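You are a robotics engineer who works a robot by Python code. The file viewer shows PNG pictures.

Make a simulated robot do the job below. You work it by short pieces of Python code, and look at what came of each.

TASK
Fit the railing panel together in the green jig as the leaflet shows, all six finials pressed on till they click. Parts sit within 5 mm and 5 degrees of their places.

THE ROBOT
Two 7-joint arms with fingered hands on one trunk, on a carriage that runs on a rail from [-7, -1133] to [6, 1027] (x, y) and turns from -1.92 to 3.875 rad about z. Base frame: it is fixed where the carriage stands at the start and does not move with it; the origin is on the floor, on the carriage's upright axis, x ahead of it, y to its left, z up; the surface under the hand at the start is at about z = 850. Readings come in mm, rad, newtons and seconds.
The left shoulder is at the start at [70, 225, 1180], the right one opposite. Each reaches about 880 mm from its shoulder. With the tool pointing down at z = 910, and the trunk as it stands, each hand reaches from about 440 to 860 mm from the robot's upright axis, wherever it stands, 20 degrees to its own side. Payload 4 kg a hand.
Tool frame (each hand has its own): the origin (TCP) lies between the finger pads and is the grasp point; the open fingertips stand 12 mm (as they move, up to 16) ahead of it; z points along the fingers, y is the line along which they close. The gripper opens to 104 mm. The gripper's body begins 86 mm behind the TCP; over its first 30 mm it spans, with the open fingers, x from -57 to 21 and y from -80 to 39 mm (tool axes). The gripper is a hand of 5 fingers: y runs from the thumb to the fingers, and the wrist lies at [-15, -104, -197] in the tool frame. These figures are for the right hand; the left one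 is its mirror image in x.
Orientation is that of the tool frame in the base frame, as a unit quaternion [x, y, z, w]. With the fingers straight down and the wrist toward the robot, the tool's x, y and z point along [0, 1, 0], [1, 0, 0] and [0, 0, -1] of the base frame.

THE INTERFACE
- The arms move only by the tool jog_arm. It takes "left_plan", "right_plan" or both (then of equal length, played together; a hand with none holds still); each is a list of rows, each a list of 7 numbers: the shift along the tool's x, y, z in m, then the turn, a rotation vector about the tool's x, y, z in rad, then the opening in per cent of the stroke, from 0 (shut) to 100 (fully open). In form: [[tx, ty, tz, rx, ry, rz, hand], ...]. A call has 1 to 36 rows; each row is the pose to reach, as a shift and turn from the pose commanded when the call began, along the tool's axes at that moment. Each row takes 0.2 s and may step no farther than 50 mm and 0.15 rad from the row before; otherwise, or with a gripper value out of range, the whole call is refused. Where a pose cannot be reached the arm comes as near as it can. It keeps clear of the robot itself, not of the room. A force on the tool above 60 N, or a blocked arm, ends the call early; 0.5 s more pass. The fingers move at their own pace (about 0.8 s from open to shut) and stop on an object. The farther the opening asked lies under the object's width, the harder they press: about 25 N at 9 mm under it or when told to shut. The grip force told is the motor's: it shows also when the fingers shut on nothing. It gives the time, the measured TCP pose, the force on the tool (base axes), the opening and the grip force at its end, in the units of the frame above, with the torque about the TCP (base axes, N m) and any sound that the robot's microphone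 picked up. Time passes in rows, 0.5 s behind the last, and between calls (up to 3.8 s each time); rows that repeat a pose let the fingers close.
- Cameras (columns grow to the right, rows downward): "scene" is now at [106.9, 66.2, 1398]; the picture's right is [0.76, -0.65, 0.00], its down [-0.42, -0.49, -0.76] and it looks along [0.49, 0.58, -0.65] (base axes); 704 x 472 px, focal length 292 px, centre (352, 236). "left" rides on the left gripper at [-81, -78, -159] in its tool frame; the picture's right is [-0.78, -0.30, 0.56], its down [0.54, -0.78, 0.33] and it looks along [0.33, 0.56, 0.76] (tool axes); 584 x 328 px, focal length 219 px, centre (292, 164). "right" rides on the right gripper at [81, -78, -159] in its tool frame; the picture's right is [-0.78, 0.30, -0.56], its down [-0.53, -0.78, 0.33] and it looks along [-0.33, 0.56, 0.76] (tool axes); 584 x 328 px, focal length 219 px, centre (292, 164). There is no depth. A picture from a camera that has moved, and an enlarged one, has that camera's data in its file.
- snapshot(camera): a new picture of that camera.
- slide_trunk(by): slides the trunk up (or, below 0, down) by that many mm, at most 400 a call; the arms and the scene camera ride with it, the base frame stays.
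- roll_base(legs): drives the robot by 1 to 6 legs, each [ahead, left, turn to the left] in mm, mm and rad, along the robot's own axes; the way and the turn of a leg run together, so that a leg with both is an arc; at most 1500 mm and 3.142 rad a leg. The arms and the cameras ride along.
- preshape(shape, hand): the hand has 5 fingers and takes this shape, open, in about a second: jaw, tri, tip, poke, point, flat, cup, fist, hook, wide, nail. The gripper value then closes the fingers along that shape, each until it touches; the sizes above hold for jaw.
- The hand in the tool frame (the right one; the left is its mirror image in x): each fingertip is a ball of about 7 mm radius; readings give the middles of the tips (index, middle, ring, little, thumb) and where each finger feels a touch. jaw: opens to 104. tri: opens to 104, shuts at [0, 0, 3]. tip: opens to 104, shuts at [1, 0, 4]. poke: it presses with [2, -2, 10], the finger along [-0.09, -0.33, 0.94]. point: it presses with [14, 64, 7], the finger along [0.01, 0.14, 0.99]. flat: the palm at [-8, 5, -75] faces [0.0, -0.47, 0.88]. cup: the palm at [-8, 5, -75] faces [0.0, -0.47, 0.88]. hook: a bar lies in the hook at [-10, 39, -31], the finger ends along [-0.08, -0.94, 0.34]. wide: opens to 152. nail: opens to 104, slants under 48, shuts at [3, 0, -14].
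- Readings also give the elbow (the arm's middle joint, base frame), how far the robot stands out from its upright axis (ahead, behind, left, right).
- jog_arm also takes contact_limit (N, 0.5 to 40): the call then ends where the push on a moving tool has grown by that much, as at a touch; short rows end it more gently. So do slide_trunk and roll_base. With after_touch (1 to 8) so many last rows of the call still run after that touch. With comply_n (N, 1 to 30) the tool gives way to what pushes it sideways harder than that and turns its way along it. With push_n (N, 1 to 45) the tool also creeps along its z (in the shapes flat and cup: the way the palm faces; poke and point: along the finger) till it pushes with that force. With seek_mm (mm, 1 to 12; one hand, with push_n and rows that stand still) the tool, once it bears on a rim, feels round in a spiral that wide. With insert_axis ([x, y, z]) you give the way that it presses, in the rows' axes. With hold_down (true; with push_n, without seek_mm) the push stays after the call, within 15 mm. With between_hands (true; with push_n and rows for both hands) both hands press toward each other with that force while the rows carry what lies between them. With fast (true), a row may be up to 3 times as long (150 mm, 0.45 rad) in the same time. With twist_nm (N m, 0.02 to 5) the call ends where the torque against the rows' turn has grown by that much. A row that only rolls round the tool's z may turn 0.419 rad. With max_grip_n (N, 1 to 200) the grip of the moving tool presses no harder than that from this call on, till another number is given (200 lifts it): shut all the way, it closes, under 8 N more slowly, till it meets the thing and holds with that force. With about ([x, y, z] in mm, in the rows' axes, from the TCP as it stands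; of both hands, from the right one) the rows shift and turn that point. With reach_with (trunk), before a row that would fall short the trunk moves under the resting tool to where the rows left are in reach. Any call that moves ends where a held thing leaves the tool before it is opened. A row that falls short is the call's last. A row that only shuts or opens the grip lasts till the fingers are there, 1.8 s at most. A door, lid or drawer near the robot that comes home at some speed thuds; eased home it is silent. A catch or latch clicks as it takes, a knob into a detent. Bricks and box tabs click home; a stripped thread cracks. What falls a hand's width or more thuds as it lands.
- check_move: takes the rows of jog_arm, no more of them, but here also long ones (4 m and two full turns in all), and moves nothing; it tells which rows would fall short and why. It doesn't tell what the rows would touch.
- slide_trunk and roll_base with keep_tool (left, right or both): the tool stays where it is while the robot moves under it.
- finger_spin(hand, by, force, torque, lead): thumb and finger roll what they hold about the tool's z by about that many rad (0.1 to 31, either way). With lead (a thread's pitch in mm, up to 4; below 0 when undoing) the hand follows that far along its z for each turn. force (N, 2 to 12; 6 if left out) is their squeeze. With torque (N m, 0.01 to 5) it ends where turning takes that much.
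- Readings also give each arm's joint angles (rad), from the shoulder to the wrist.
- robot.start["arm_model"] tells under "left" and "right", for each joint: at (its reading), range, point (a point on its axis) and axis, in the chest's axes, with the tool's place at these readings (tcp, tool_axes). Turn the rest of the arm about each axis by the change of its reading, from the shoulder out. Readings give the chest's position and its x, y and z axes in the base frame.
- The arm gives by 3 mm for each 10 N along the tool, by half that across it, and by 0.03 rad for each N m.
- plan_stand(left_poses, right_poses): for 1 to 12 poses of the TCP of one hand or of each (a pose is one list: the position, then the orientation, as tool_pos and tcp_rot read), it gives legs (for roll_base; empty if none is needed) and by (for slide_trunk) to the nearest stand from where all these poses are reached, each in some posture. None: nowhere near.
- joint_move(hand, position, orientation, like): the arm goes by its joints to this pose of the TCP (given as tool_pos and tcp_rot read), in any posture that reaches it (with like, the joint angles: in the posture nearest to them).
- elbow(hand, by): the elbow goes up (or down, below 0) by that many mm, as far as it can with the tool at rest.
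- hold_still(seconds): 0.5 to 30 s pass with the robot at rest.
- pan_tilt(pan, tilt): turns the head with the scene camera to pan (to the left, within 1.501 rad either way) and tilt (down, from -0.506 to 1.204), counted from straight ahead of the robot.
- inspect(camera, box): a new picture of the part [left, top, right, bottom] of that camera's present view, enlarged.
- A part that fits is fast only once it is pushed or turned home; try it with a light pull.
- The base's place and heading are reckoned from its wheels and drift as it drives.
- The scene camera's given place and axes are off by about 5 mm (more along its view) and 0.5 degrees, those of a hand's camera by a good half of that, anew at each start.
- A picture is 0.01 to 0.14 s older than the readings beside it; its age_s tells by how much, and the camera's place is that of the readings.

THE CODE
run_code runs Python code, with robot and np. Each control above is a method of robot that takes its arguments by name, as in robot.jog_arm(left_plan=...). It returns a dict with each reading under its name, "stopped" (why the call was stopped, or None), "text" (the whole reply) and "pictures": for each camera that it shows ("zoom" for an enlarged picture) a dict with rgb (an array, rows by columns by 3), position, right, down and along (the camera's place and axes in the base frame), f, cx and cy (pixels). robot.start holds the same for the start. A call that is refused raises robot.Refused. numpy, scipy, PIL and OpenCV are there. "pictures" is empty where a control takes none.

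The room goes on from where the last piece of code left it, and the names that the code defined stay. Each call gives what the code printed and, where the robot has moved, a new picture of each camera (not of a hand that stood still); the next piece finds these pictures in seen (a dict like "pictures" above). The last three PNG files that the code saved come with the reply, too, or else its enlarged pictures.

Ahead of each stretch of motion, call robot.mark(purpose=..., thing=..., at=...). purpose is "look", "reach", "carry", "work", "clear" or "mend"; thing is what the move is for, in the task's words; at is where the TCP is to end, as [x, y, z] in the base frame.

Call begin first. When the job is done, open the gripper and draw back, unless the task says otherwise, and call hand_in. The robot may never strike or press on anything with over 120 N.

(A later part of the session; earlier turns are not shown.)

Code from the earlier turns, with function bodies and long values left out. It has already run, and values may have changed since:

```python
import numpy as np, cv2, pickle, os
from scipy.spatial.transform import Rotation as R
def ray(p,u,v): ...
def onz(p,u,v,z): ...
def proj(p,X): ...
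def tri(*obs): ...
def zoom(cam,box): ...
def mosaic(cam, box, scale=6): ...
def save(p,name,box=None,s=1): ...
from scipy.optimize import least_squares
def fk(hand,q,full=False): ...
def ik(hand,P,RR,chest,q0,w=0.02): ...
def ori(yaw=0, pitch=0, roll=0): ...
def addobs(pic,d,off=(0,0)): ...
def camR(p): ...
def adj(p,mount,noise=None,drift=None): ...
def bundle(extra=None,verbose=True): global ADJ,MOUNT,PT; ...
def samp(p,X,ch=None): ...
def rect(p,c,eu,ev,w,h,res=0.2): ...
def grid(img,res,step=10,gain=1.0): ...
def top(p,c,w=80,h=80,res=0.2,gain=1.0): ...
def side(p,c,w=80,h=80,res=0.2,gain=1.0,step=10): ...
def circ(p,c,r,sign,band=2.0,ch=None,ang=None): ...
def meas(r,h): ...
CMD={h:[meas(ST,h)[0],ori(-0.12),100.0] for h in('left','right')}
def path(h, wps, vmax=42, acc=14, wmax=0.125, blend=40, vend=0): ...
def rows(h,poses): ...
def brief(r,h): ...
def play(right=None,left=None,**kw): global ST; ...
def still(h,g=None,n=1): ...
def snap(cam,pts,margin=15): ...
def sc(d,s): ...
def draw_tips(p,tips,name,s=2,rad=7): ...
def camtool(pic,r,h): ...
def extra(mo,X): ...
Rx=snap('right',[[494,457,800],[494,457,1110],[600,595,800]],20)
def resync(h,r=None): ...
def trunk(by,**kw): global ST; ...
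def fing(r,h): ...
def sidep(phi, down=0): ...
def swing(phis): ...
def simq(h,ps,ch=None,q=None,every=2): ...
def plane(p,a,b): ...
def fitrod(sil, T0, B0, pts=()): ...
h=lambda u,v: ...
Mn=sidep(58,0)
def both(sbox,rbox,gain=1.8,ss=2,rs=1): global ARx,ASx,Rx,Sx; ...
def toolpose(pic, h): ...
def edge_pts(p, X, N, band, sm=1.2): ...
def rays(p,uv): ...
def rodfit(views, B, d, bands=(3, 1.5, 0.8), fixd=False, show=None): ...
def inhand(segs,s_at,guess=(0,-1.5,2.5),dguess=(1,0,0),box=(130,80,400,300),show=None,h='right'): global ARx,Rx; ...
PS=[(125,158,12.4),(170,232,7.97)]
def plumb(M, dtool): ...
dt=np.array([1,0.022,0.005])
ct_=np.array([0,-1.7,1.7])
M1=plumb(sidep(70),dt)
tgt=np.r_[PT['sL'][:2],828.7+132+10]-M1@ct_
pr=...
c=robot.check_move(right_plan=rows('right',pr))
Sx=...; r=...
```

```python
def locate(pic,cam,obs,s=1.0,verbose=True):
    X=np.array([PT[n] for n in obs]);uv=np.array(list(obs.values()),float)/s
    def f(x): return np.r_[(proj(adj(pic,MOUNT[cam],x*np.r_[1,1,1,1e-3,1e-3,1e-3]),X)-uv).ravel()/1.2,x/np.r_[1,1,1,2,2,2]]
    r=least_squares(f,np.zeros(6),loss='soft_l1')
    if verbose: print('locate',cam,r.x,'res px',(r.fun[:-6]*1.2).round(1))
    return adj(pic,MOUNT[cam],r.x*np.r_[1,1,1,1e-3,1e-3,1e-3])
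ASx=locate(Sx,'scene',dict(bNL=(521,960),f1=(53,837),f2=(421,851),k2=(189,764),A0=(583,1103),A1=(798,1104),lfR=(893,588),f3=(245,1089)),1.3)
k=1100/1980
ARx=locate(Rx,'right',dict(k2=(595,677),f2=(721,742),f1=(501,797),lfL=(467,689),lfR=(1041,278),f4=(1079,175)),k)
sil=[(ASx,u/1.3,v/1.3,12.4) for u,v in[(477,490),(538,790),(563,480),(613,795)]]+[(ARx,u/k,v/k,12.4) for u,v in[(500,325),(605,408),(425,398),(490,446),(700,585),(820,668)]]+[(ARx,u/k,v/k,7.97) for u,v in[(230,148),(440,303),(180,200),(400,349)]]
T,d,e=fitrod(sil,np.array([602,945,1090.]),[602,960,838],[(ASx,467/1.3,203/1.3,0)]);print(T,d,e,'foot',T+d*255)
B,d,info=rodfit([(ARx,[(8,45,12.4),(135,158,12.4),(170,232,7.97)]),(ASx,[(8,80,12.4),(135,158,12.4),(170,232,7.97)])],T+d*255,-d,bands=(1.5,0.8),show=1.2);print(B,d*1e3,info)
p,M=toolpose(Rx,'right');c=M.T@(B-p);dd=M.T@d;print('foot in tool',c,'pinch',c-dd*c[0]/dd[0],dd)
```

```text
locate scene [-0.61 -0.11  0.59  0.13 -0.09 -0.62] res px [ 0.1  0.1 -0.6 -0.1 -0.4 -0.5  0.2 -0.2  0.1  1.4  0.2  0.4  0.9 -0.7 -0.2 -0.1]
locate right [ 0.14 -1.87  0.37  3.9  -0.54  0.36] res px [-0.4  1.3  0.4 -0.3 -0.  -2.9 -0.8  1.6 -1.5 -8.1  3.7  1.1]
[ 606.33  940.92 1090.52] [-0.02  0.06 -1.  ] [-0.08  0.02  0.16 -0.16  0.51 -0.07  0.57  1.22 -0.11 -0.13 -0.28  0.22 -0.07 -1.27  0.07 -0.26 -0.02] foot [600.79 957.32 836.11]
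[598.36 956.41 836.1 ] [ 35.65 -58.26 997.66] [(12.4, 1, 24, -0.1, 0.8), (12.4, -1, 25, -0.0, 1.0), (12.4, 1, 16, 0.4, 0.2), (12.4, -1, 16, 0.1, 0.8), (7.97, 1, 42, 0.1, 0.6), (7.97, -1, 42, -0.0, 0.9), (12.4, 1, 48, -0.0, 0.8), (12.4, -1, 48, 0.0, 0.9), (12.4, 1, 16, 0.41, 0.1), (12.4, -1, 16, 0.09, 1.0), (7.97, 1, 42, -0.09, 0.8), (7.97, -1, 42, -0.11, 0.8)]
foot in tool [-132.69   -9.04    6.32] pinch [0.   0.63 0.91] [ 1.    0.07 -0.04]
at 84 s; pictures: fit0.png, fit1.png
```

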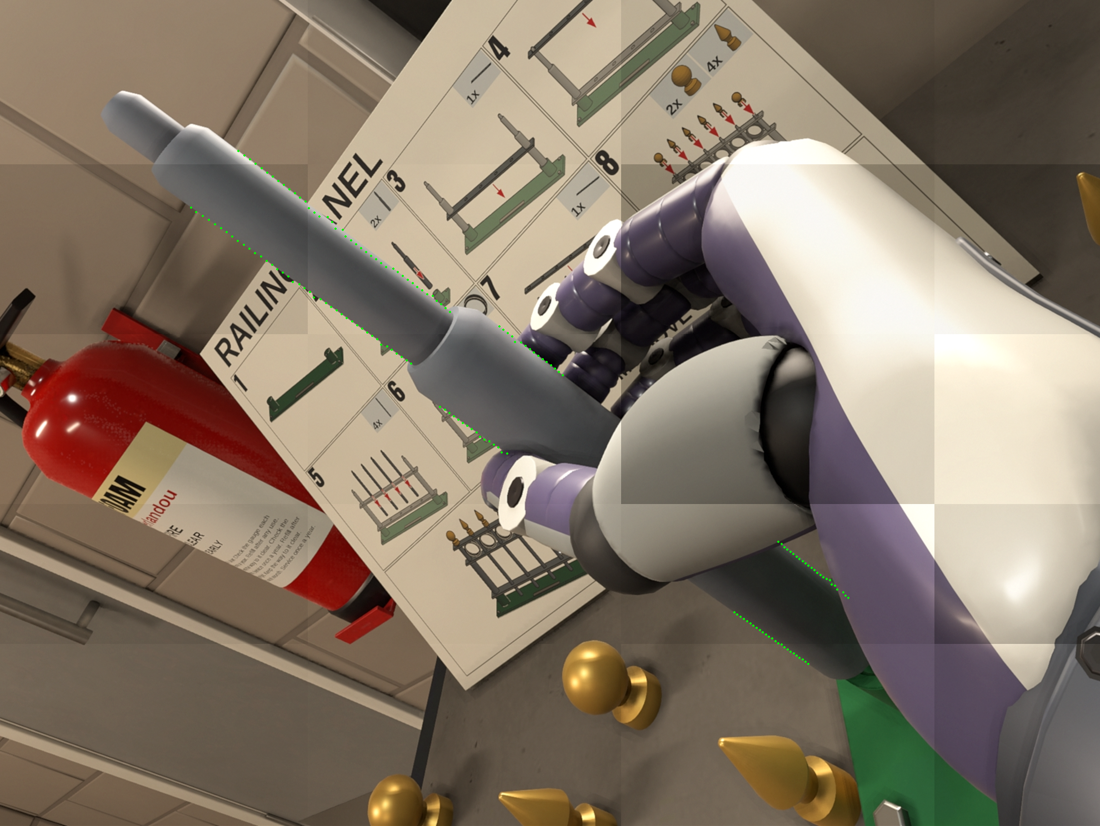

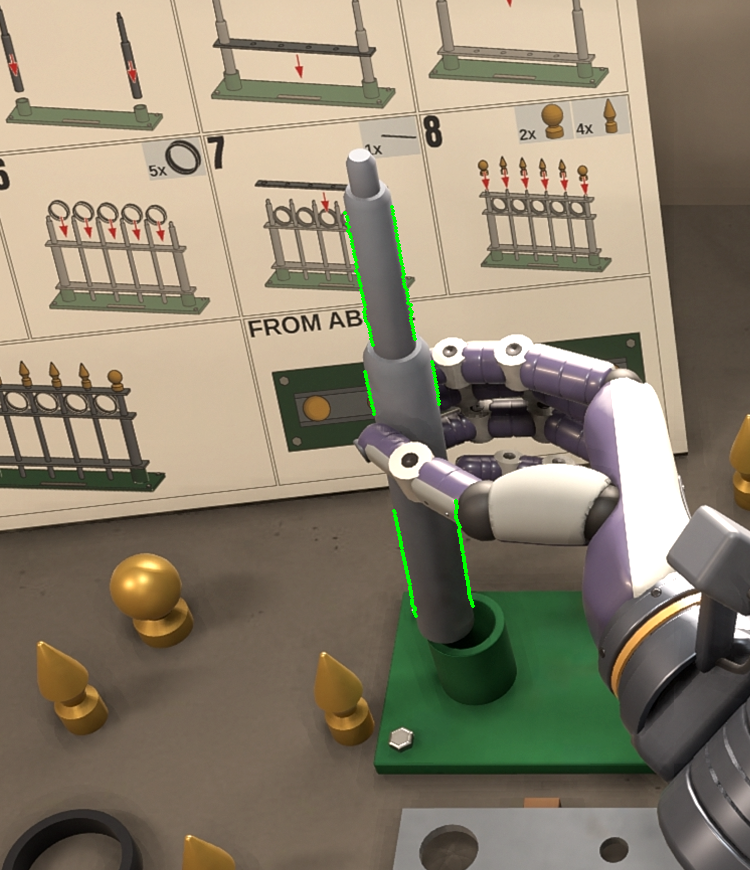

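```python
edge=onz(ASx,582/1.3,836/1.3,836.3);print('near rim of foot',edge,'-> centre x',edge[0]+10)
B[0]=0.5*(B[0]+edge[0]+10);print(B)
def aim(h,B,d,target):
    # hand pose that puts the held rod's foot B (axis d) plumb at target
    Q=R.from_rotvec(np.cross(d,[0,0,1])).as_matrix();p,M,_=CMD[h]
    return np.array(target,float)+Q@(p-B),Q@M
if abs(B[0]-598.4)<2:
    robot.mark(purpose='carry',thing='first post',at=[603,948,921])
    p1,M1=aim('right',B,d,[*PT['sL'][:2],835])
    pr=path('right',[(p1,M1,0),(p1-[0,0,22],M1,0,4)],vmax=5,acc=4,wmax=0.03,blend=2)
    r=play(right=pr,contact_limit=5);fing(r,'right')
    Sx=mosaic('scene',[215,130,340,275]);save(Sx,'a.png',s=1.3)
```

```text
near rim of foot [586.52 954.21 836.3 ] -> centre x 596.522313009322
[597.44 956.41 836.1 ]
right t 85.5 pos [601.9 948.  964.6] err [-1.32 -0.39 16.55] rot err mrad [5.79 3.84 1.6 ] F [-0.5, -0.3, -2.8] T [0.01, 0.02, 0.02] w 16.0 grip 15.3 stop None
    {'right_touch': [[5.9, 9.7, 4.0], [-10.6, 10.3, 1.9], [-27.0, 9.1, 0.4], None, [0.7, -14.3, 2.4]], 'right hand out of reach, approached as far as the arm can': "row 5 (row 5: the arm would meet the robot's body; short by 4.0 mm and 0.0 rad)", "right joints allow a turn about the tool's z of": [3.316, 0.0]}
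   tips [[6.0, 15.3, 4.5], [-11.3, 14.6, 4.1], [-27.7, 14.1, -1.1], [-43.3, 11.1, -12.7], [-0.2, -19.2, 2.7]] touch [[5.9, 9.7, 4.0], [-10.6, 10.3, 1.9], [-27.0, 9.1, 0.4], None, [0.7, -14.3, 2.4]] meanF None
at 85 s; pictures: scene, right, a.png
```

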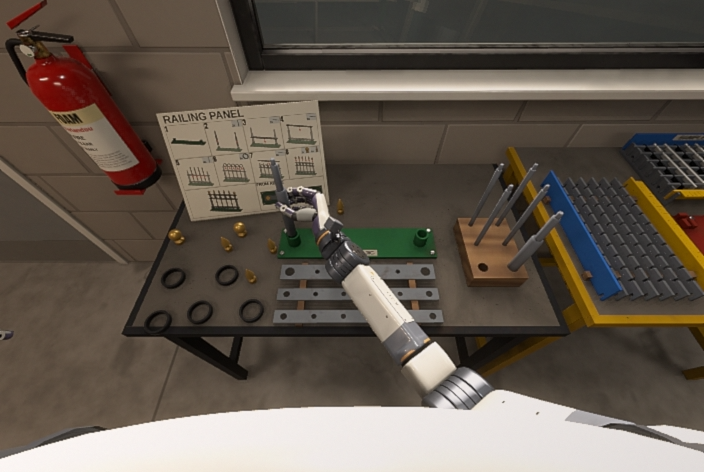

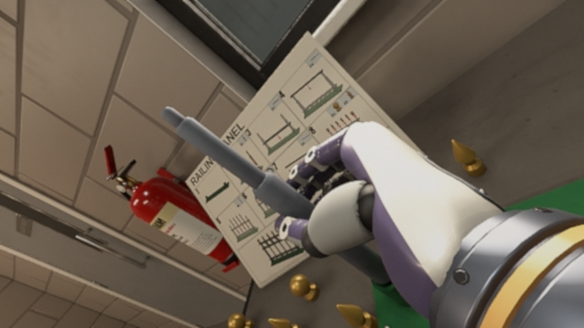

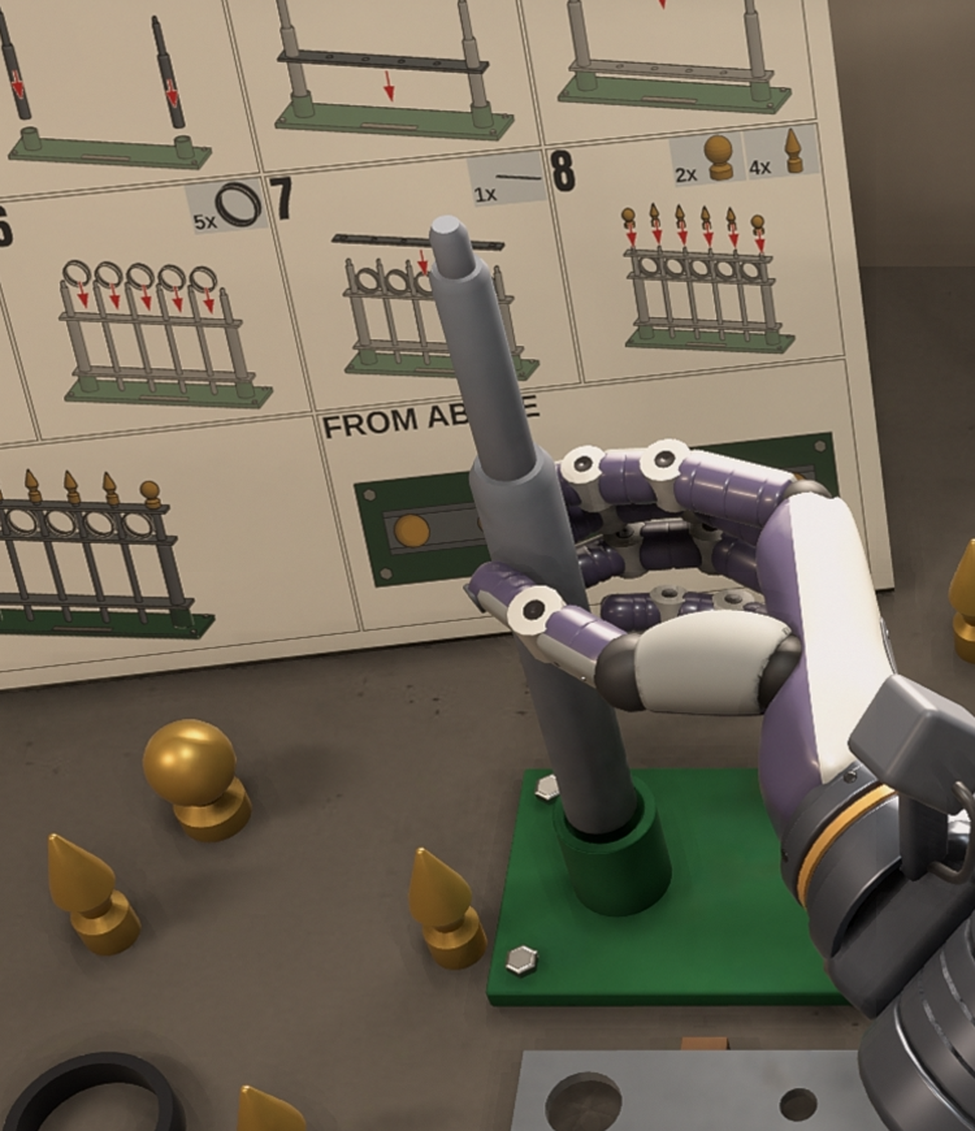

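```python
goal=p1.copy()
r=robot.elbow(hand='right',by=80);ST=r;print(r['right_elbow'],r['right_joint angles'],r['stopped']);brief(r,'right')
pm,Mm=meas(r,'right')
CMD['right'][0]=pm+[0.9,-0.3,1.4];CMD['right'][1]=M1
print(CMD['right'][0],goal)
pr=path('right',[(np.r_[CMD['right'][0][:2],goal[2]-22],M1,0,4)],vmax=5,acc=4,wmax=0.03)
c=robot.check_move(right_plan=rows('right',pr));print(c['text'][:300])
Sx=mosaic('scene',[255,200,340,275]);save(Sx,'a.png',s=2)
```

```text
[169.5, 622.6, 959.4] [0.239, -0.143, -0.569, 1.319, -0.684, -0.012, 2.19] None
right t 86.0 pos [601.9 948.1 964.7] err [-1.32 -0.29 16.65] rot err mrad [8.58 2.28 0.57] F [0.3, 0.5, -3.0] T [0.01, 0.0, 0.01] w 15.9 grip 15.3 stop None
    {'right_touch': [[5.8, 9.7, 4.1], [-10.2, 10.2, 2.4], [-28.4, 8.7, -0.1], None, [0.3, -14.4, 1.3]], 'right hand out of reach, approached as far as the arm can': 'row 1'}
[602.8 947.8 966.1] [603.22 948.39 970.05]
right hand would fall short: row 1, 2, 3, 4, 5 (row 1: the arm would meet the robot's body; short by 3.0 mm and 0.0 rad; another posture of the arm reaches the last pose; with reach_with the robot looks for a place from which the rows are in reach)
right fingertips at the last pose, as now bent (bas
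at 86 s; pictures: scene, a.png
```

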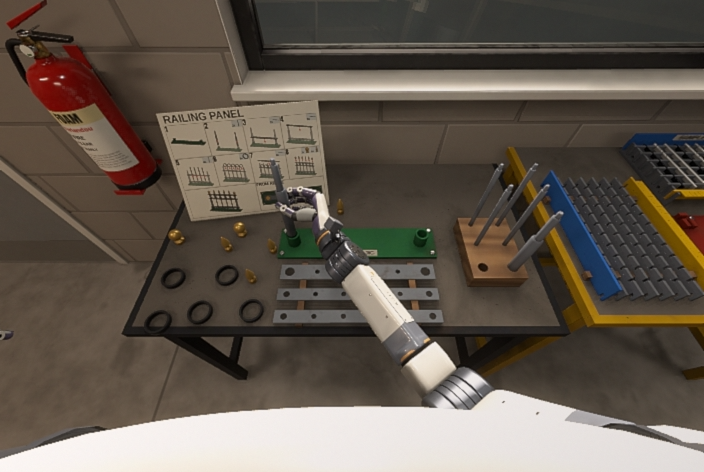

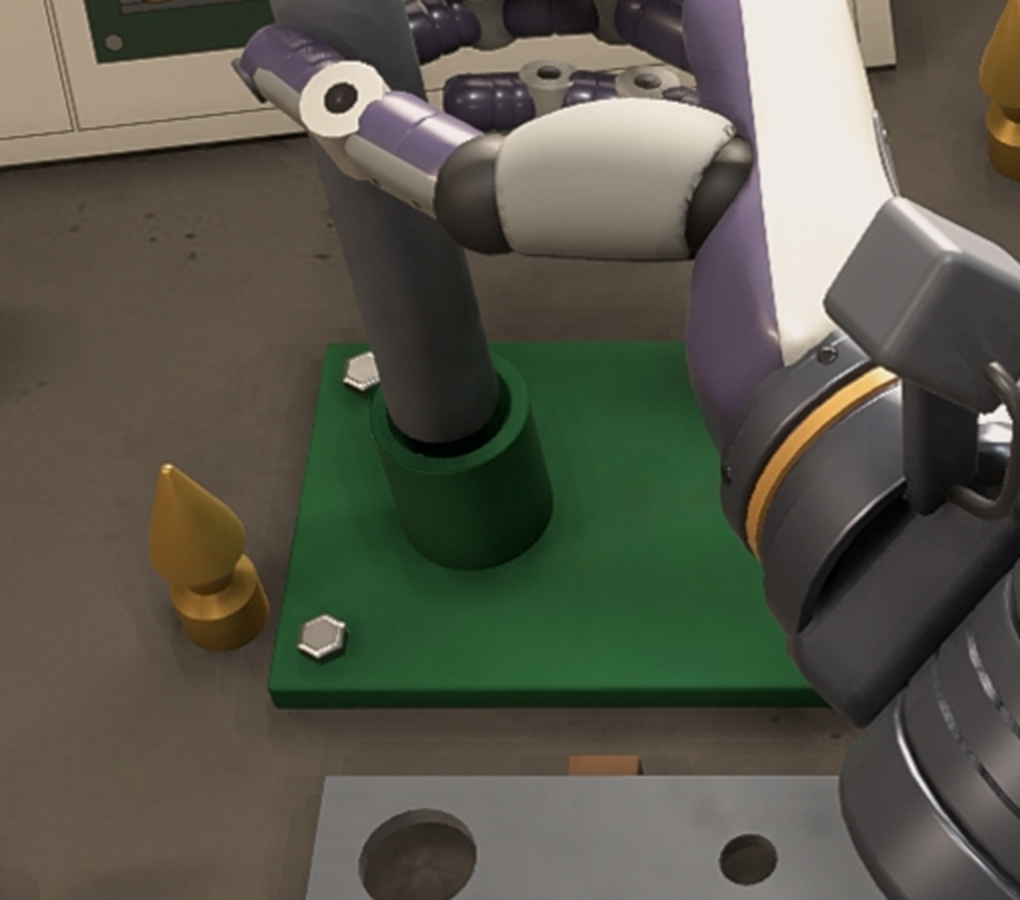

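```python
z0=ST['chest position'][2]
r=trunk(-42,contact_limit=5);fing(r,'right');print(r['chest position'],z0)
Sx=mosaic('scene',[215,120,340,275]);save(Sx,'a.png',s=1.3)
```

```text
left t 89.2 pos [ 214.9 1330.1  978.3] err [-0.1  0.1  0.3] rot err mrad [ 0.    0.   -2.83] F [0.7, -0.4, -0.1] T [0.03, -0.01, -0.04] w 103.6 grip 0.1 stop None
right t 89.2 pos [602.3 949.3 923.5] err [-0.5  1.5 -0.6] rot err mrad [-0.44  2.8  -0.86] F [-0.6, 0.3, -1.2] T [-0.03, 0.06, -0.04] w 15.9 grip 15.3 stop None
    {'right_touch': [[6.4, 10.7, 3.7], [-10.3, 8.7, 2.2], [-28.0, 8.3, 0.0], None, [0.4, -14.5, 1.9]]}
   tips [[6.3, 13.9, 5.7], [-11.3, 14.2, 3.3], [-27.7, 14.1, -1.1], [-43.3, 11.1, -12.7], [-0.2, -19.2, 2.7]] touch [[6.4, 10.7, 3.7], [-10.3, 8.7, 2.2], [-28.0, 8.3, 0.0], None, [0.4, -14.5, 1.9]] meanF None
[4.3, 787.4, 1241.9] 1282.6
at 89 s; pictures: scene, right, left, a.png
```

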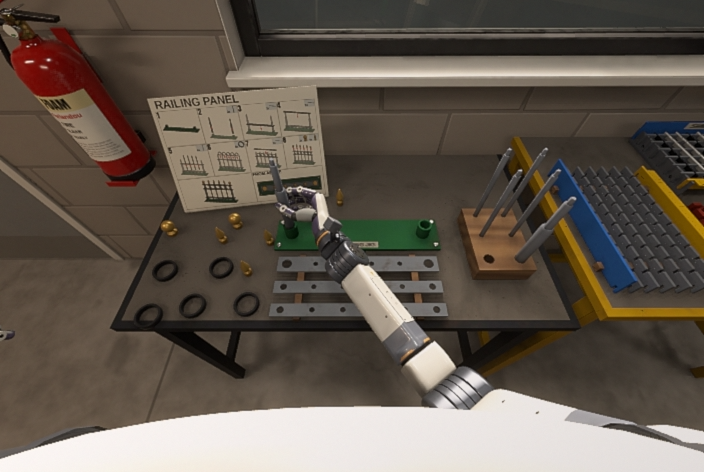

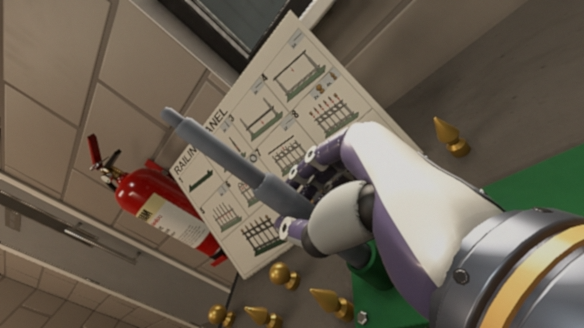

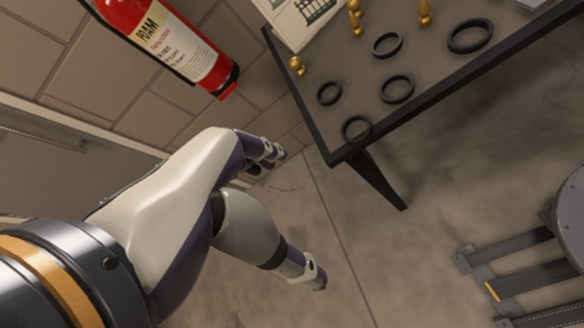

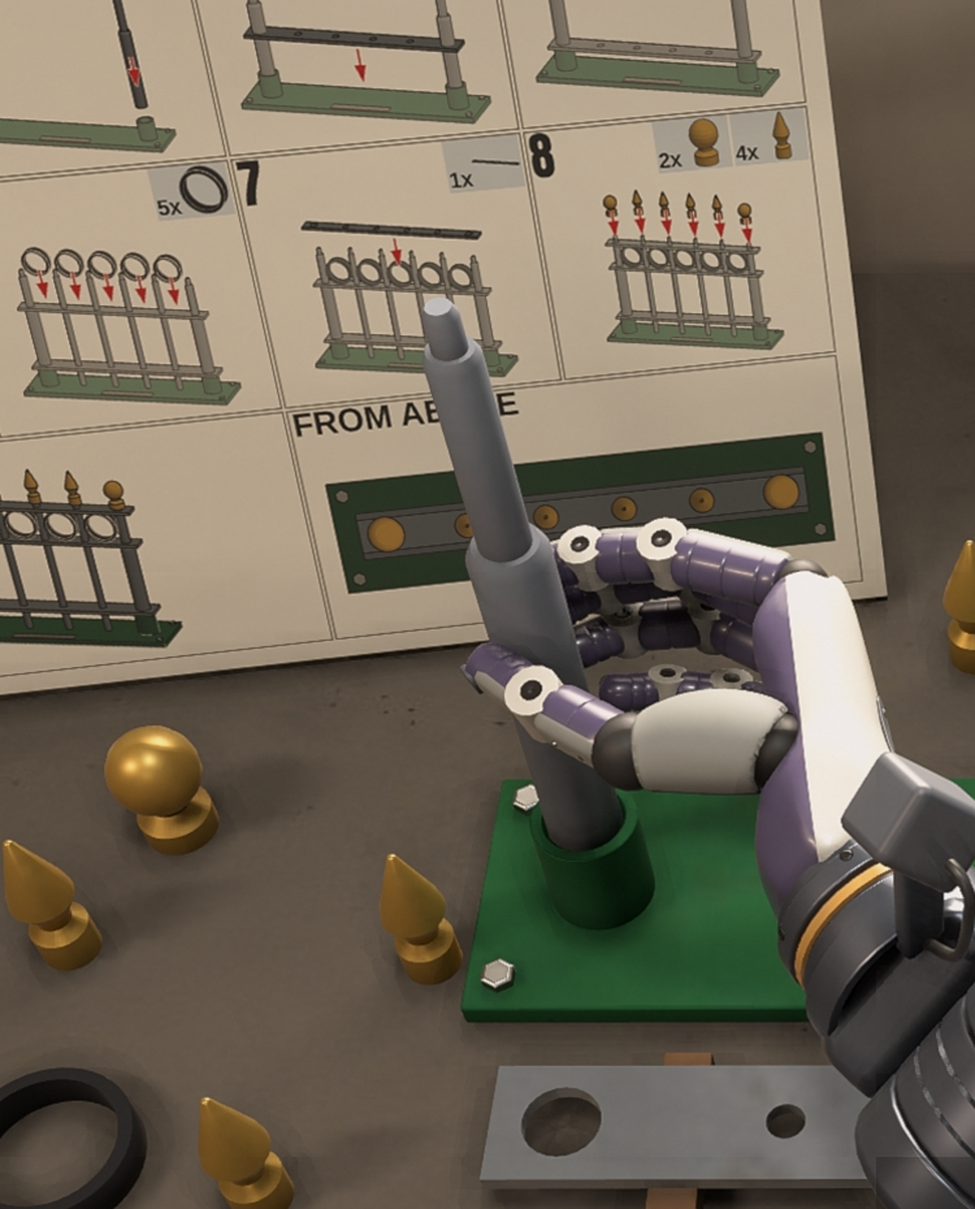

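```python
def chk(h,wps):
    c=robot.check_move(**{h+'_plan':rows(h,[(np.array(w[0],float),w[1],50) for w in wps])});t=c['text'].split('\n')[0];print(t);return 'fall short' not in c['text']
PIN=np.array([0,-1.5,2.8])
def side_at(xy,z,phi,pin=None):
    M=sidep(phi);return np.r_[xy[:2],z]-M@(PIN if pin is None else pin),M
pc,Mc,_=CMD['right']
for phi in(30,35,45):
    g,Mg=side_at(PT['P2'],917,phi);s_,Ms=side_at(PT['sR'],920,phi)
    W=[(pc-Mc[:,2]*60+[0,0,15],Mc),([470,700,975],sidep(62)),([415,470,950],sidep(45)),(g-Mg[:,2]*75,Mg),(g,Mg),(g+[0,0,60],Mg),([480,560,980],Mg),(s_+[0,0,55],Ms),(s_,Ms)]
    print(phi);chk('right',W)
```

```text
30
every row is in reach
35
every row is in reach
45
every row is in reach
at 89 s; pictures: scene
```

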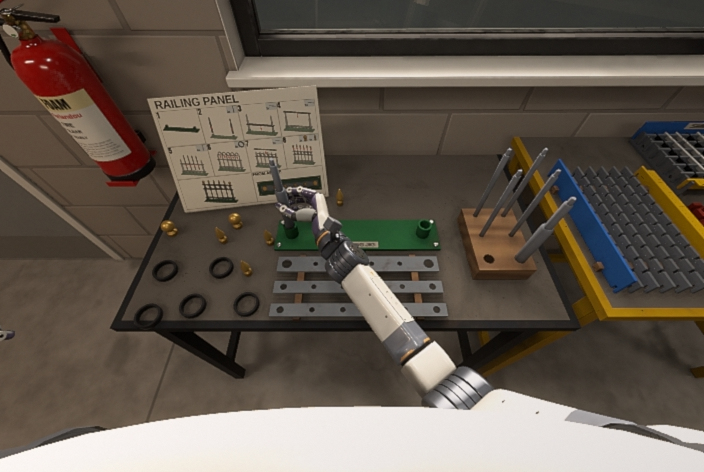

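```python
def go(h,ps,**kw):
    c=robot.check_move(**{h+'_plan':rows(h,ps[:36])})
    if 'fall short' in c['text']: print('NOT RUN',c['text'].split('\n')[0]);return None
    r=play(**{h:ps},**kw)
    if r['stopped'] or any('out of reach' in k for k in r): resync(h)
    return r
robot.mark(purpose='clear',thing='first post',at=(pc-Mc[:,2]*60).tolist())
r=play(right=still('right',50,1))
g,Mg=side_at(PT['P2'],917,35)
robot.mark(purpose='reach',thing='second post',at=g.tolist())
pr=path('right',[(pc-Mc[:,2]*60+[0,0,15],Mc,50),([470,700,975],sidep(62),50),([412,470,950],sidep(45),50),(g-Mg[:,2]*85,Mg,50),(g,Mg,50,18)],blend=45)
print(len(pr));r=go('right',pr);print(r['right_elbow'],r['right_joint angles'])
Rx=mosaic('right',[130,80,460,328]);ARx=adj(Rx,MOUNT['right']);Sx=mosaic('scene',[490,170,610,290]);ASx=adj(Sx,MOUNT['scene'])
B,d,info=rodfit([(ARx,[(120,158,12.4),(170,232,7.97)]),(ASx,[(50,100,12.4),(175,232,7.97)])],[*PT['P2'][:2],785],[0,0,1],show=1.2);print(B,d*1e3,info)
p,M=toolpose(Rx,'right');print(p,'tool',M.T@(B+d*132-p),M.T@d*1e3)
```

```text
right t 90.4 pos [602.2 949.  923.2] err [-0.6  1.2 -0.9] rot err mrad [-0.44  2.8  -0.86] F [0.0, 1.4, -0.5] T [0.0, 0.01, 0.01] w 51.0 grip 0.1 stop None
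    {'right_mean force': [0.15, -0.05, -0.44], "right joints allow a turn about the tool's z of": [3.316, 0.0]}
23
right t 95.6 pos [493.2 380.3 915.1] err [ 0.61  0.6  -1.9 ] rot err mrad [ 0.85 -2.7   1.32] F [-0.6, -0.1, -0.6] T [0.0, 0.0, -0.06] w 51.1 grip 0.0 stop None
    {"right joints allow a turn about the tool's z of": [1.396, -5.934]}
[-39.2, 417.4, 954.1] [-0.433, 0.417, 0.3, 1.785, -0.442, 0.183, 2.505]
[492.4 383.5 785. ] [   0.01    1.32 1000.  ] [(12.4, 1, 26, 0.1, 1.0), (12.4, -1, 26, 0.1, 1.0), (7.97, 1, 42, 0.01, 0.7), (7.97, -1, 42, -0.01, 1.0), (12.4, 1, 34, -0.01, 0.6), (12.4, -1, 34, -0.04, 0.8), (7.97, 1, 38, 0.11, 0.7), (7.97, -1, 38, 0.09, 1.0)]
[493.19 381.34 916.1 ] tool [ 0.89 -2.36  0.69] [999.99  -2.8    1.63]
at 96 s; pictures: scene, right, fit0.png, fit1.png
```

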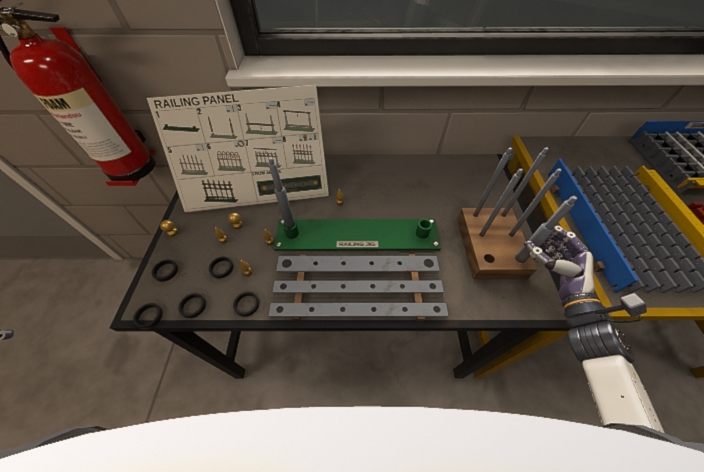

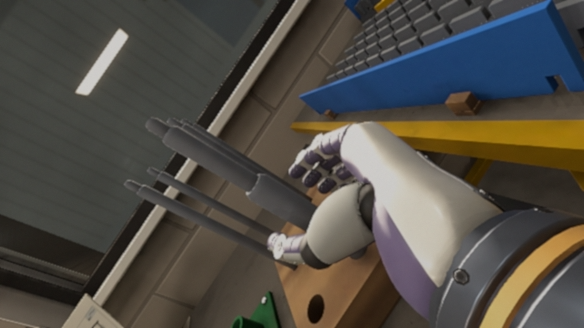

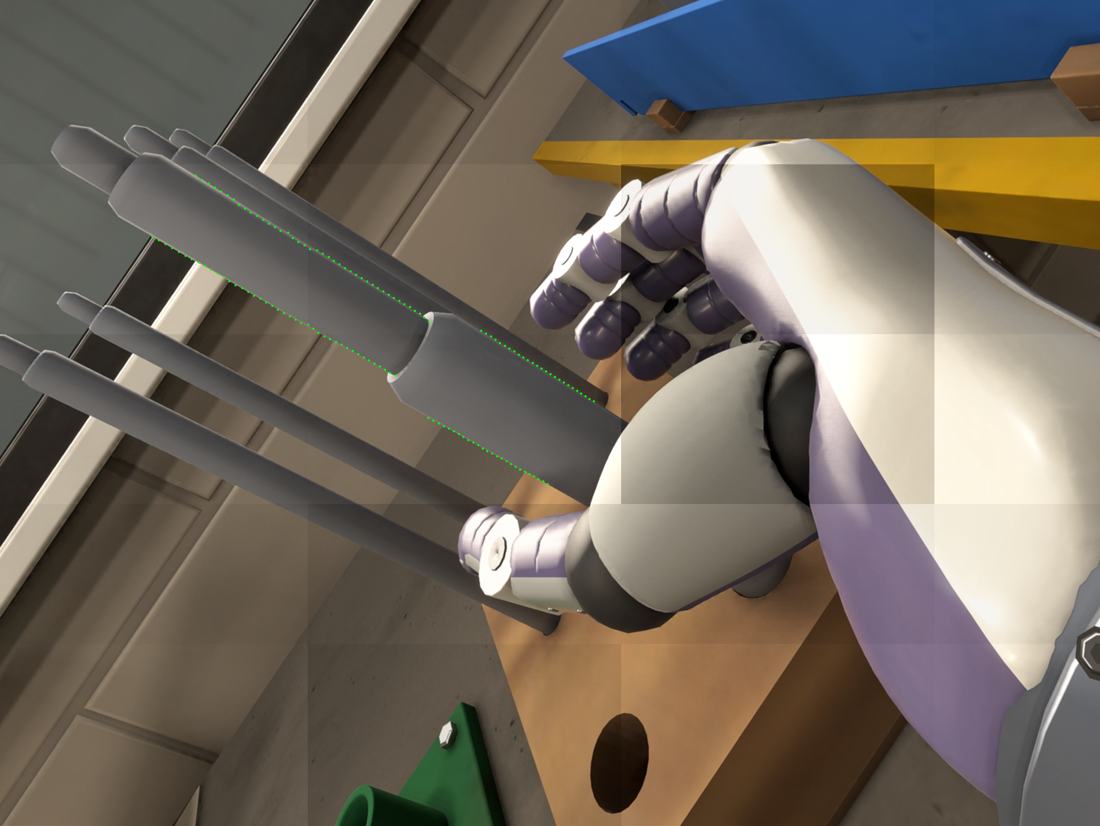

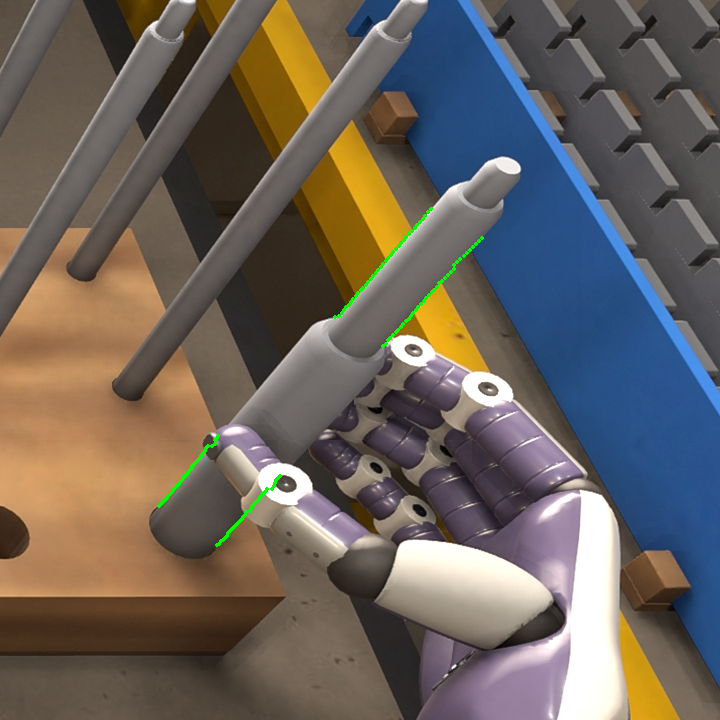

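```python
Mg2=sidep(35,-3);g2=CMD['right'][0]+Mg@np.array([1.0,-0.9,-2.3])
r=play(right=[((g2+CMD['right'][0])/2,sidep(35,-1.5),44),(g2,Mg2,38),(g2,Mg2,0),(g2,Mg2,0)],max_grip_n=15);fing(r,'right')
ok=r.get('right_touch') and r['right_touch'][0] and r['right_touch'][4] and r['right_grip_width']>13
if ok:
    dxy=np.r_[PT['sR'][:2]-[492.9,383.2],0]
    robot.mark(purpose='carry',thing='second post',at=(g2+dxy+[0,0,3]).tolist())
    r=go('right',path('right',[(g2+[0,0,30],None,0,12)]));fing(r,'right')
    c_,d_=inhand(PS,132,guess=(0,-1.5,3),dguess=(1,0,0.052),show=1.2)
```

```text
right t 98.1 pos [489.9 380.  915.1] err [-0.29  0.89 -2.9 ] rot err mrad [-1.65  4.37  2.7 ] F [0.0, 0.0, 0.6] T [-0.04, 0.0, -0.03] w 20.9 grip 15.4 stop None
    {'right_mean force': [-0.13, -0.19, 0.28], 'right_touch': [[6.2, 11.3, 4.1], [-11.7, 11.6, 3.2], [-26.4, 11.5, -0.6], None, [0.5, -13.0, 3.7]], "right joints allow a turn about the tool's z of": [1.396, -5.934]}
   tips [[6.0, 16.1, 3.9], [-11.9, 17.5, 3.9], [-27.1, 17.8, 0.3], [-42.3, 12.4, -11.9], [-0.4, -18.4, 2.5]] touch [[6.2, 11.3, 4.1], [-11.7, 11.6, 3.2], [-26.4, 11.5, -0.6], None, [0.5, -13.0, 3.7]] meanF [-0.13, -0.19, 0.28]
right t 99.4 pos [491.2 379.2 945.2] err [ 1.01  0.09 -2.8 ] rot err mrad [-0.26  4.81  1.39] F [0.0, 0.6, -4.0] T [-0.03, -0.02, 0.01] w 19.1 grip 15.1 stop None
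    {'right_touch': [[5.5, 11.2, 4.5], [-10.6, 11.6, 4.3], [-26.7, 10.1, -0.3], None, [0.0, -13.3, 2.9]], "right joints allow a turn about the tool's z of": [1.222, -6.109]}
   tips [[6.0, 16.1, 3.9], [-10.7, 16.1, 3.9], [-27.2, 16.1, 0.0], [-41.6, 12.0, -11.1], [-0.4, -18.4, 2.5]] touch [[5.5, 11.2, 4.5], [-10.6, 11.6, 4.3], [-26.7, 10.1, -0.3], None, [0.0, -13.3, 2.9]] meanF None
in hand: at [ 0.   -1.23  1.98] dir mrad [26.07 58.32] world lean [ 27.79 -18.98] [(12.4, 1, 22, -0.02, 1.0), (12.4, -1, 22, 0.02, 0.7), (7.97, 1, 42, -0.0, 0.9), (7.97, -1, 42, -0.02, 0.9)]
at 99 s; pictures: scene, right, fit0.png
```

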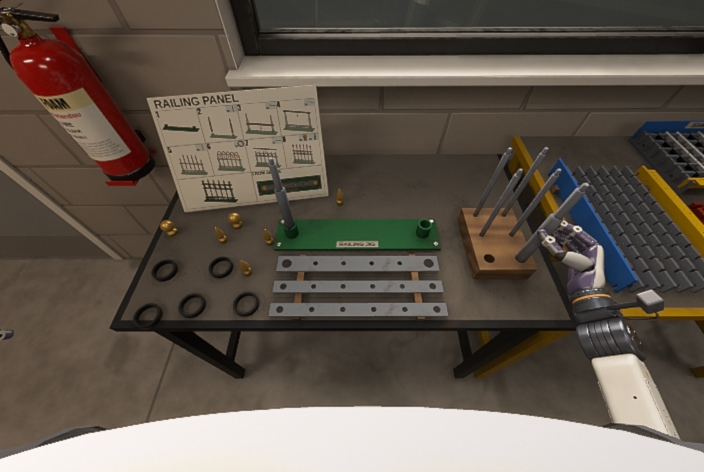

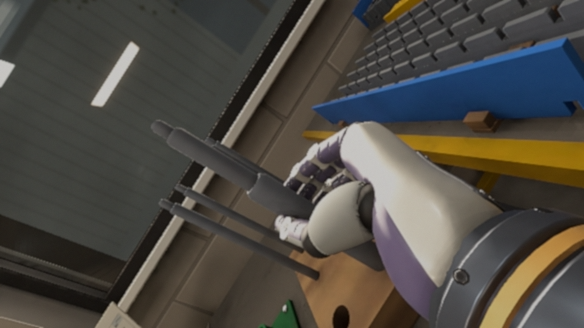

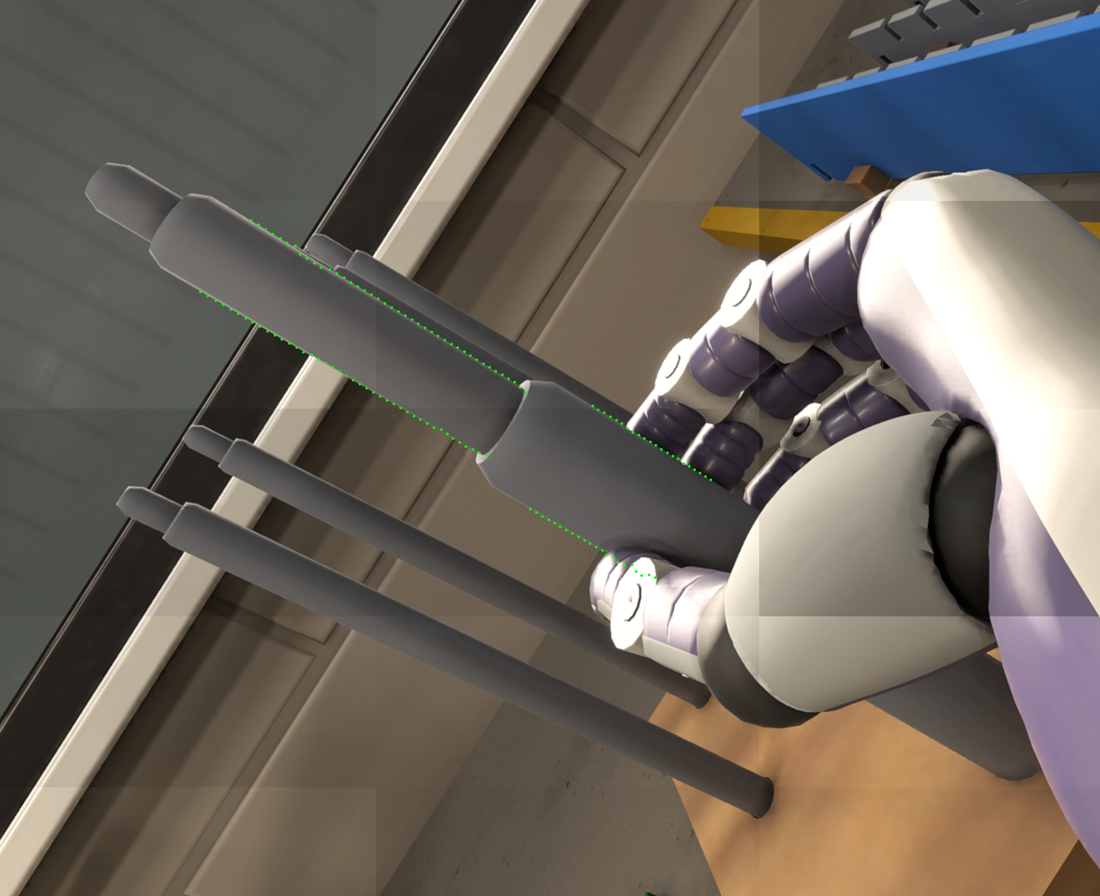

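```python
dt=np.array([1,0.032,0.052]);M2=plumb(sidep(35,-3),dt)
tgt=np.r_[PT['sR'][:2]+[-1.0,0.5],836+133]-M2@np.array([0,-1.3,2.2])
pr=path('right',[(g2+[0,0,66],M2,0,18,12),([495,575,985],M2,0),(tgt+[0,0,14],M2,0,None,12),(tgt,M2,0,8)],vmax=40,acc=9,blend=60)
print([(p.round()).tolist() for p,_,_ in pr[:7]],len(pr))
r=go('right',pr);fing(r,'right')
Rx=mosaic('right',[130,80,460,328]);ARx=adj(Rx,MOUNT['right']);Sx=mosaic('scene',[385,125,500,275]);ASx=adj(Sx,MOUNT['scene'])
p,M=toolpose(Rx,'right');d0=M@dt
B,d,info=rodfit([(ARx,[(8,45,12.4),(135,158,12.4),(170,232,7.97)]),(ASx,[(8,70,12.4),(140,158,12.4),(170,232,7.97)])],p+M@np.array([0,-1.3,2.2])-d0*131,d0,bands=(4,2,0.8),show=1.2);print(B,d*1e3,info)
c=M.T@(B-p);dd=M.T@d;print('pinch',c-dd*c[0]/dd[0],dd*1e3,'socket',PT['sR'],circ(ASx,PT['sR'],17.6,-1,ang=np.arange(100,260,5)))
```

```text
[[490.0, 379.0, 954.0], [490.0, 379.0, 968.0], [490.0, 381.0, 979.0], [490.0, 389.0, 984.0], [491.0, 403.0, 984.0], [491.0, 425.0, 984.0], [492.0, 455.0, 984.0]] 18
right t 103.4 pos [599.8 594.3 966.1] err [ 2.15  0.99 -2.83] rot err mrad [3.44 5.26 2.37] F [0.3, -0.6, -3.3] T [-0.03, 0.0, -0.02] w 19.5 grip 15.0 stop None
    {'right_touch': [[6.9, 10.9, 3.9], [-11.3, 10.8, 2.7], [-28.0, 10.9, 0.7], None, [0.8, -13.6, 3.3]], "right joints allow a turn about the tool's z of": [2.793, -0.175]}
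   tips [[4.7, 16.3, 4.1], [-10.4, 15.9, 2.5], [-28.3, 16.0, 0.3], [-41.6, 12.0, -11.1], [-0.4, -18.4, 2.5]] touch [[6.9, 10.9, 3.9], [-11.3, 10.8, 2.7], [-28.0, 10.9, 0.7], None, [0.8, -13.6, 3.3]] meanF None
[601.31 595.99 835.05] [ 13.62  -4.16 999.9 ] [(12.4, 1, 24, -0.08, 0.4), (12.4, -1, 25, -0.02, 1.0), (12.4, 1, 16, -0.09, 0.6), (12.4, -1, 16, 0.09, 0.9), (7.97, 1, 42, 0.01, 0.8), (7.97, -1, 42, -0.0, 1.0), (12.4, 1, 42, 0.0, 1.0), (12.4, -1, 42, -0.01, 0.9), (12.4, 1, 12, 0.32, 0.4), (12.4, -1, 12, 0.18, 1.0), (7.97, 1, 42, 0.22, 0.5), (7.97, -1, 42, 0.08, 0.9)]
pinch [ 0.   -0.06  4.63] [997.35  38.57  61.66] socket [599.7  595.14 829.3 ] (array([599.6 , 595.57, 829.3 ]), np.float64(35.59), 0.15)
at 103 s; pictures: scene, right, fit0.png, fit1.png
```

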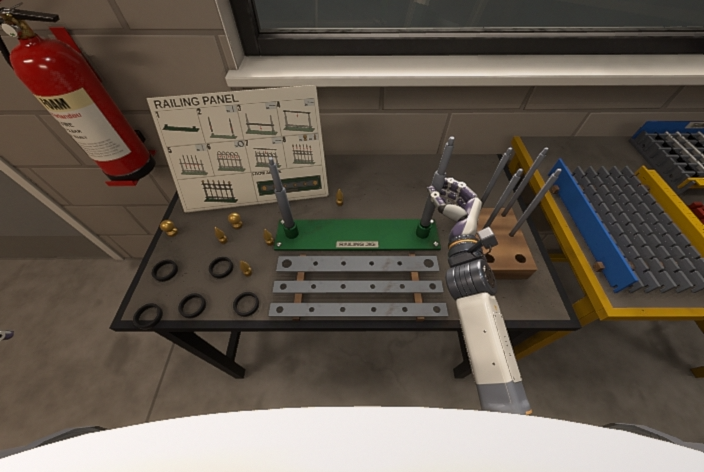

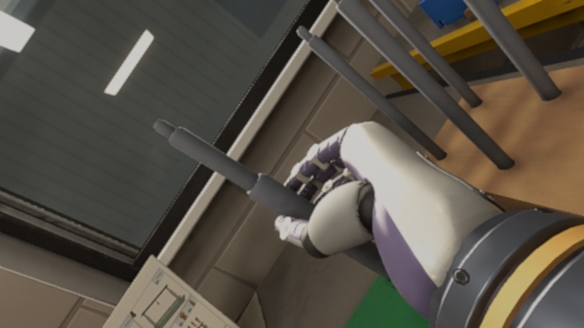

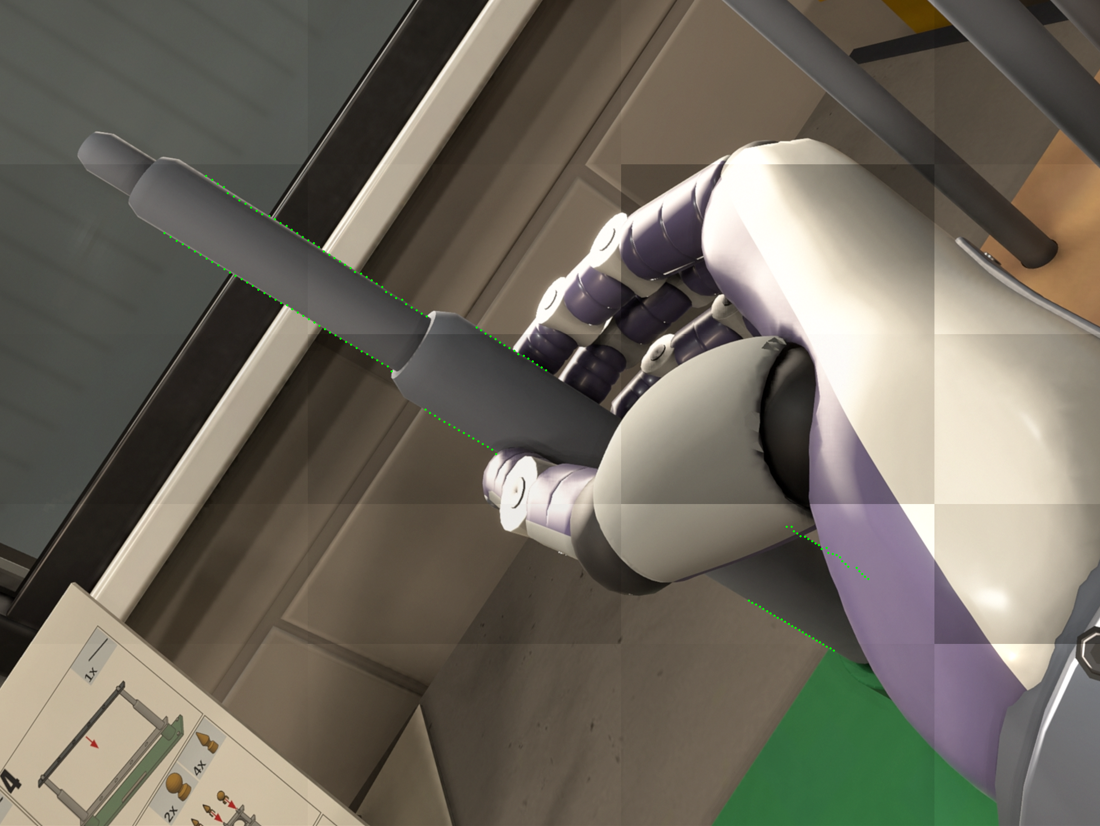

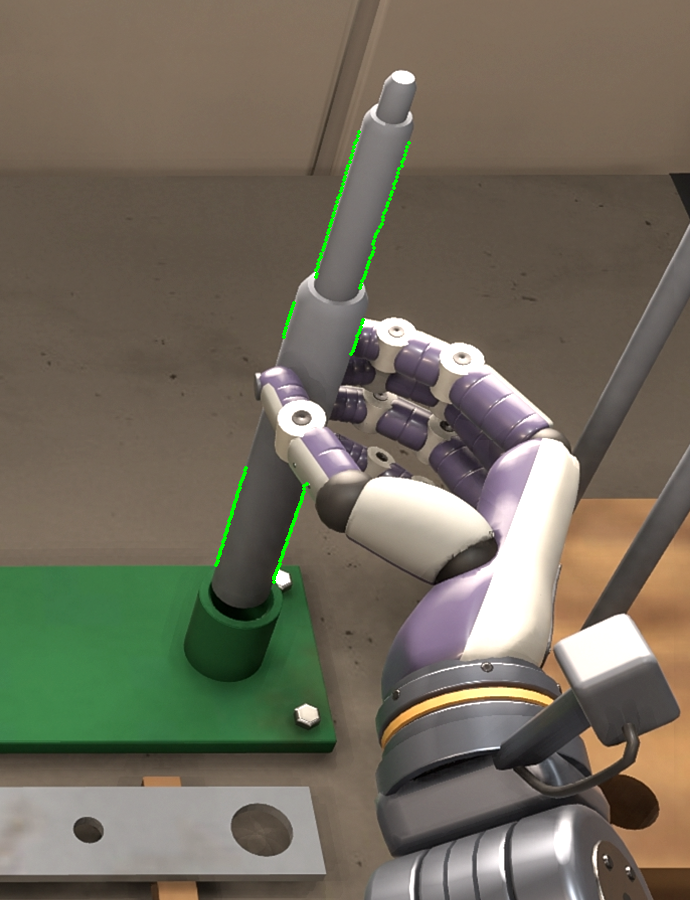

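```python
print(onz(ASx,238,608,835.05)+[10,2,0])
p1,M1=aim('right',B+[-0.8,0,0],d*0.6+np.array([0,0,.4]),[599.6,595.6,831])
r=go('right',path('right',[(p1,M1,0),(p1-[0,0,44.5],M1,0,5)],vmax=5,acc=4,wmax=0.03,blend=2),contact_limit=5);fing(r,'right')
Sx=mosaic('scene',[250,125,500,275]);ASx=adj(Sx,MOUNT['scene']);save(Sx,'a.png')
```

```text
[598.58 601.33 835.05]
right t 106.5 pos [595.9 592.5 920.7] err [ 0.26 -0.75  0.34] rot err mrad [3.09 3.64 2.28] F [1.2, 0.0, -0.5] T [-0.06, 0.01, -0.01] w 19.5 grip 15.1 stop stopped in row 11 (right hand): the force on the tool changed by as much as was asked; the commanded pose now lies on the row's line, as far along as the tool got
    {'right_touch': [[5.8, 11.3, 3.6], [-10.7, 10.7, 2.7], [-27.7, 9.2, -0.3], None, [0.6, -14.0, 3.6]], "right joints allow a turn about the tool's z of": [3.665, 0.0], 'stopped in row 11 (right hand)': "the force on the tool changed by as much as was asked; the commanded pose now lies on the row's line, as far along as the tool got"}
   tips [[4.7, 16.3, 4.1], [-10.4, 15.9, 2.5], [-28.3, 16.0, 0.3], [-41.6, 12.0, -11.1], [-0.4, -19.1, 2.6]] touch [[5.8, 11.3, 3.6], [-10.7, 10.7, 2.7], [-27.7, 9.2, -0.3], None, [0.6, -14.0, 3.6]] meanF None
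at 107 s; pictures: scene, right, a.png
```

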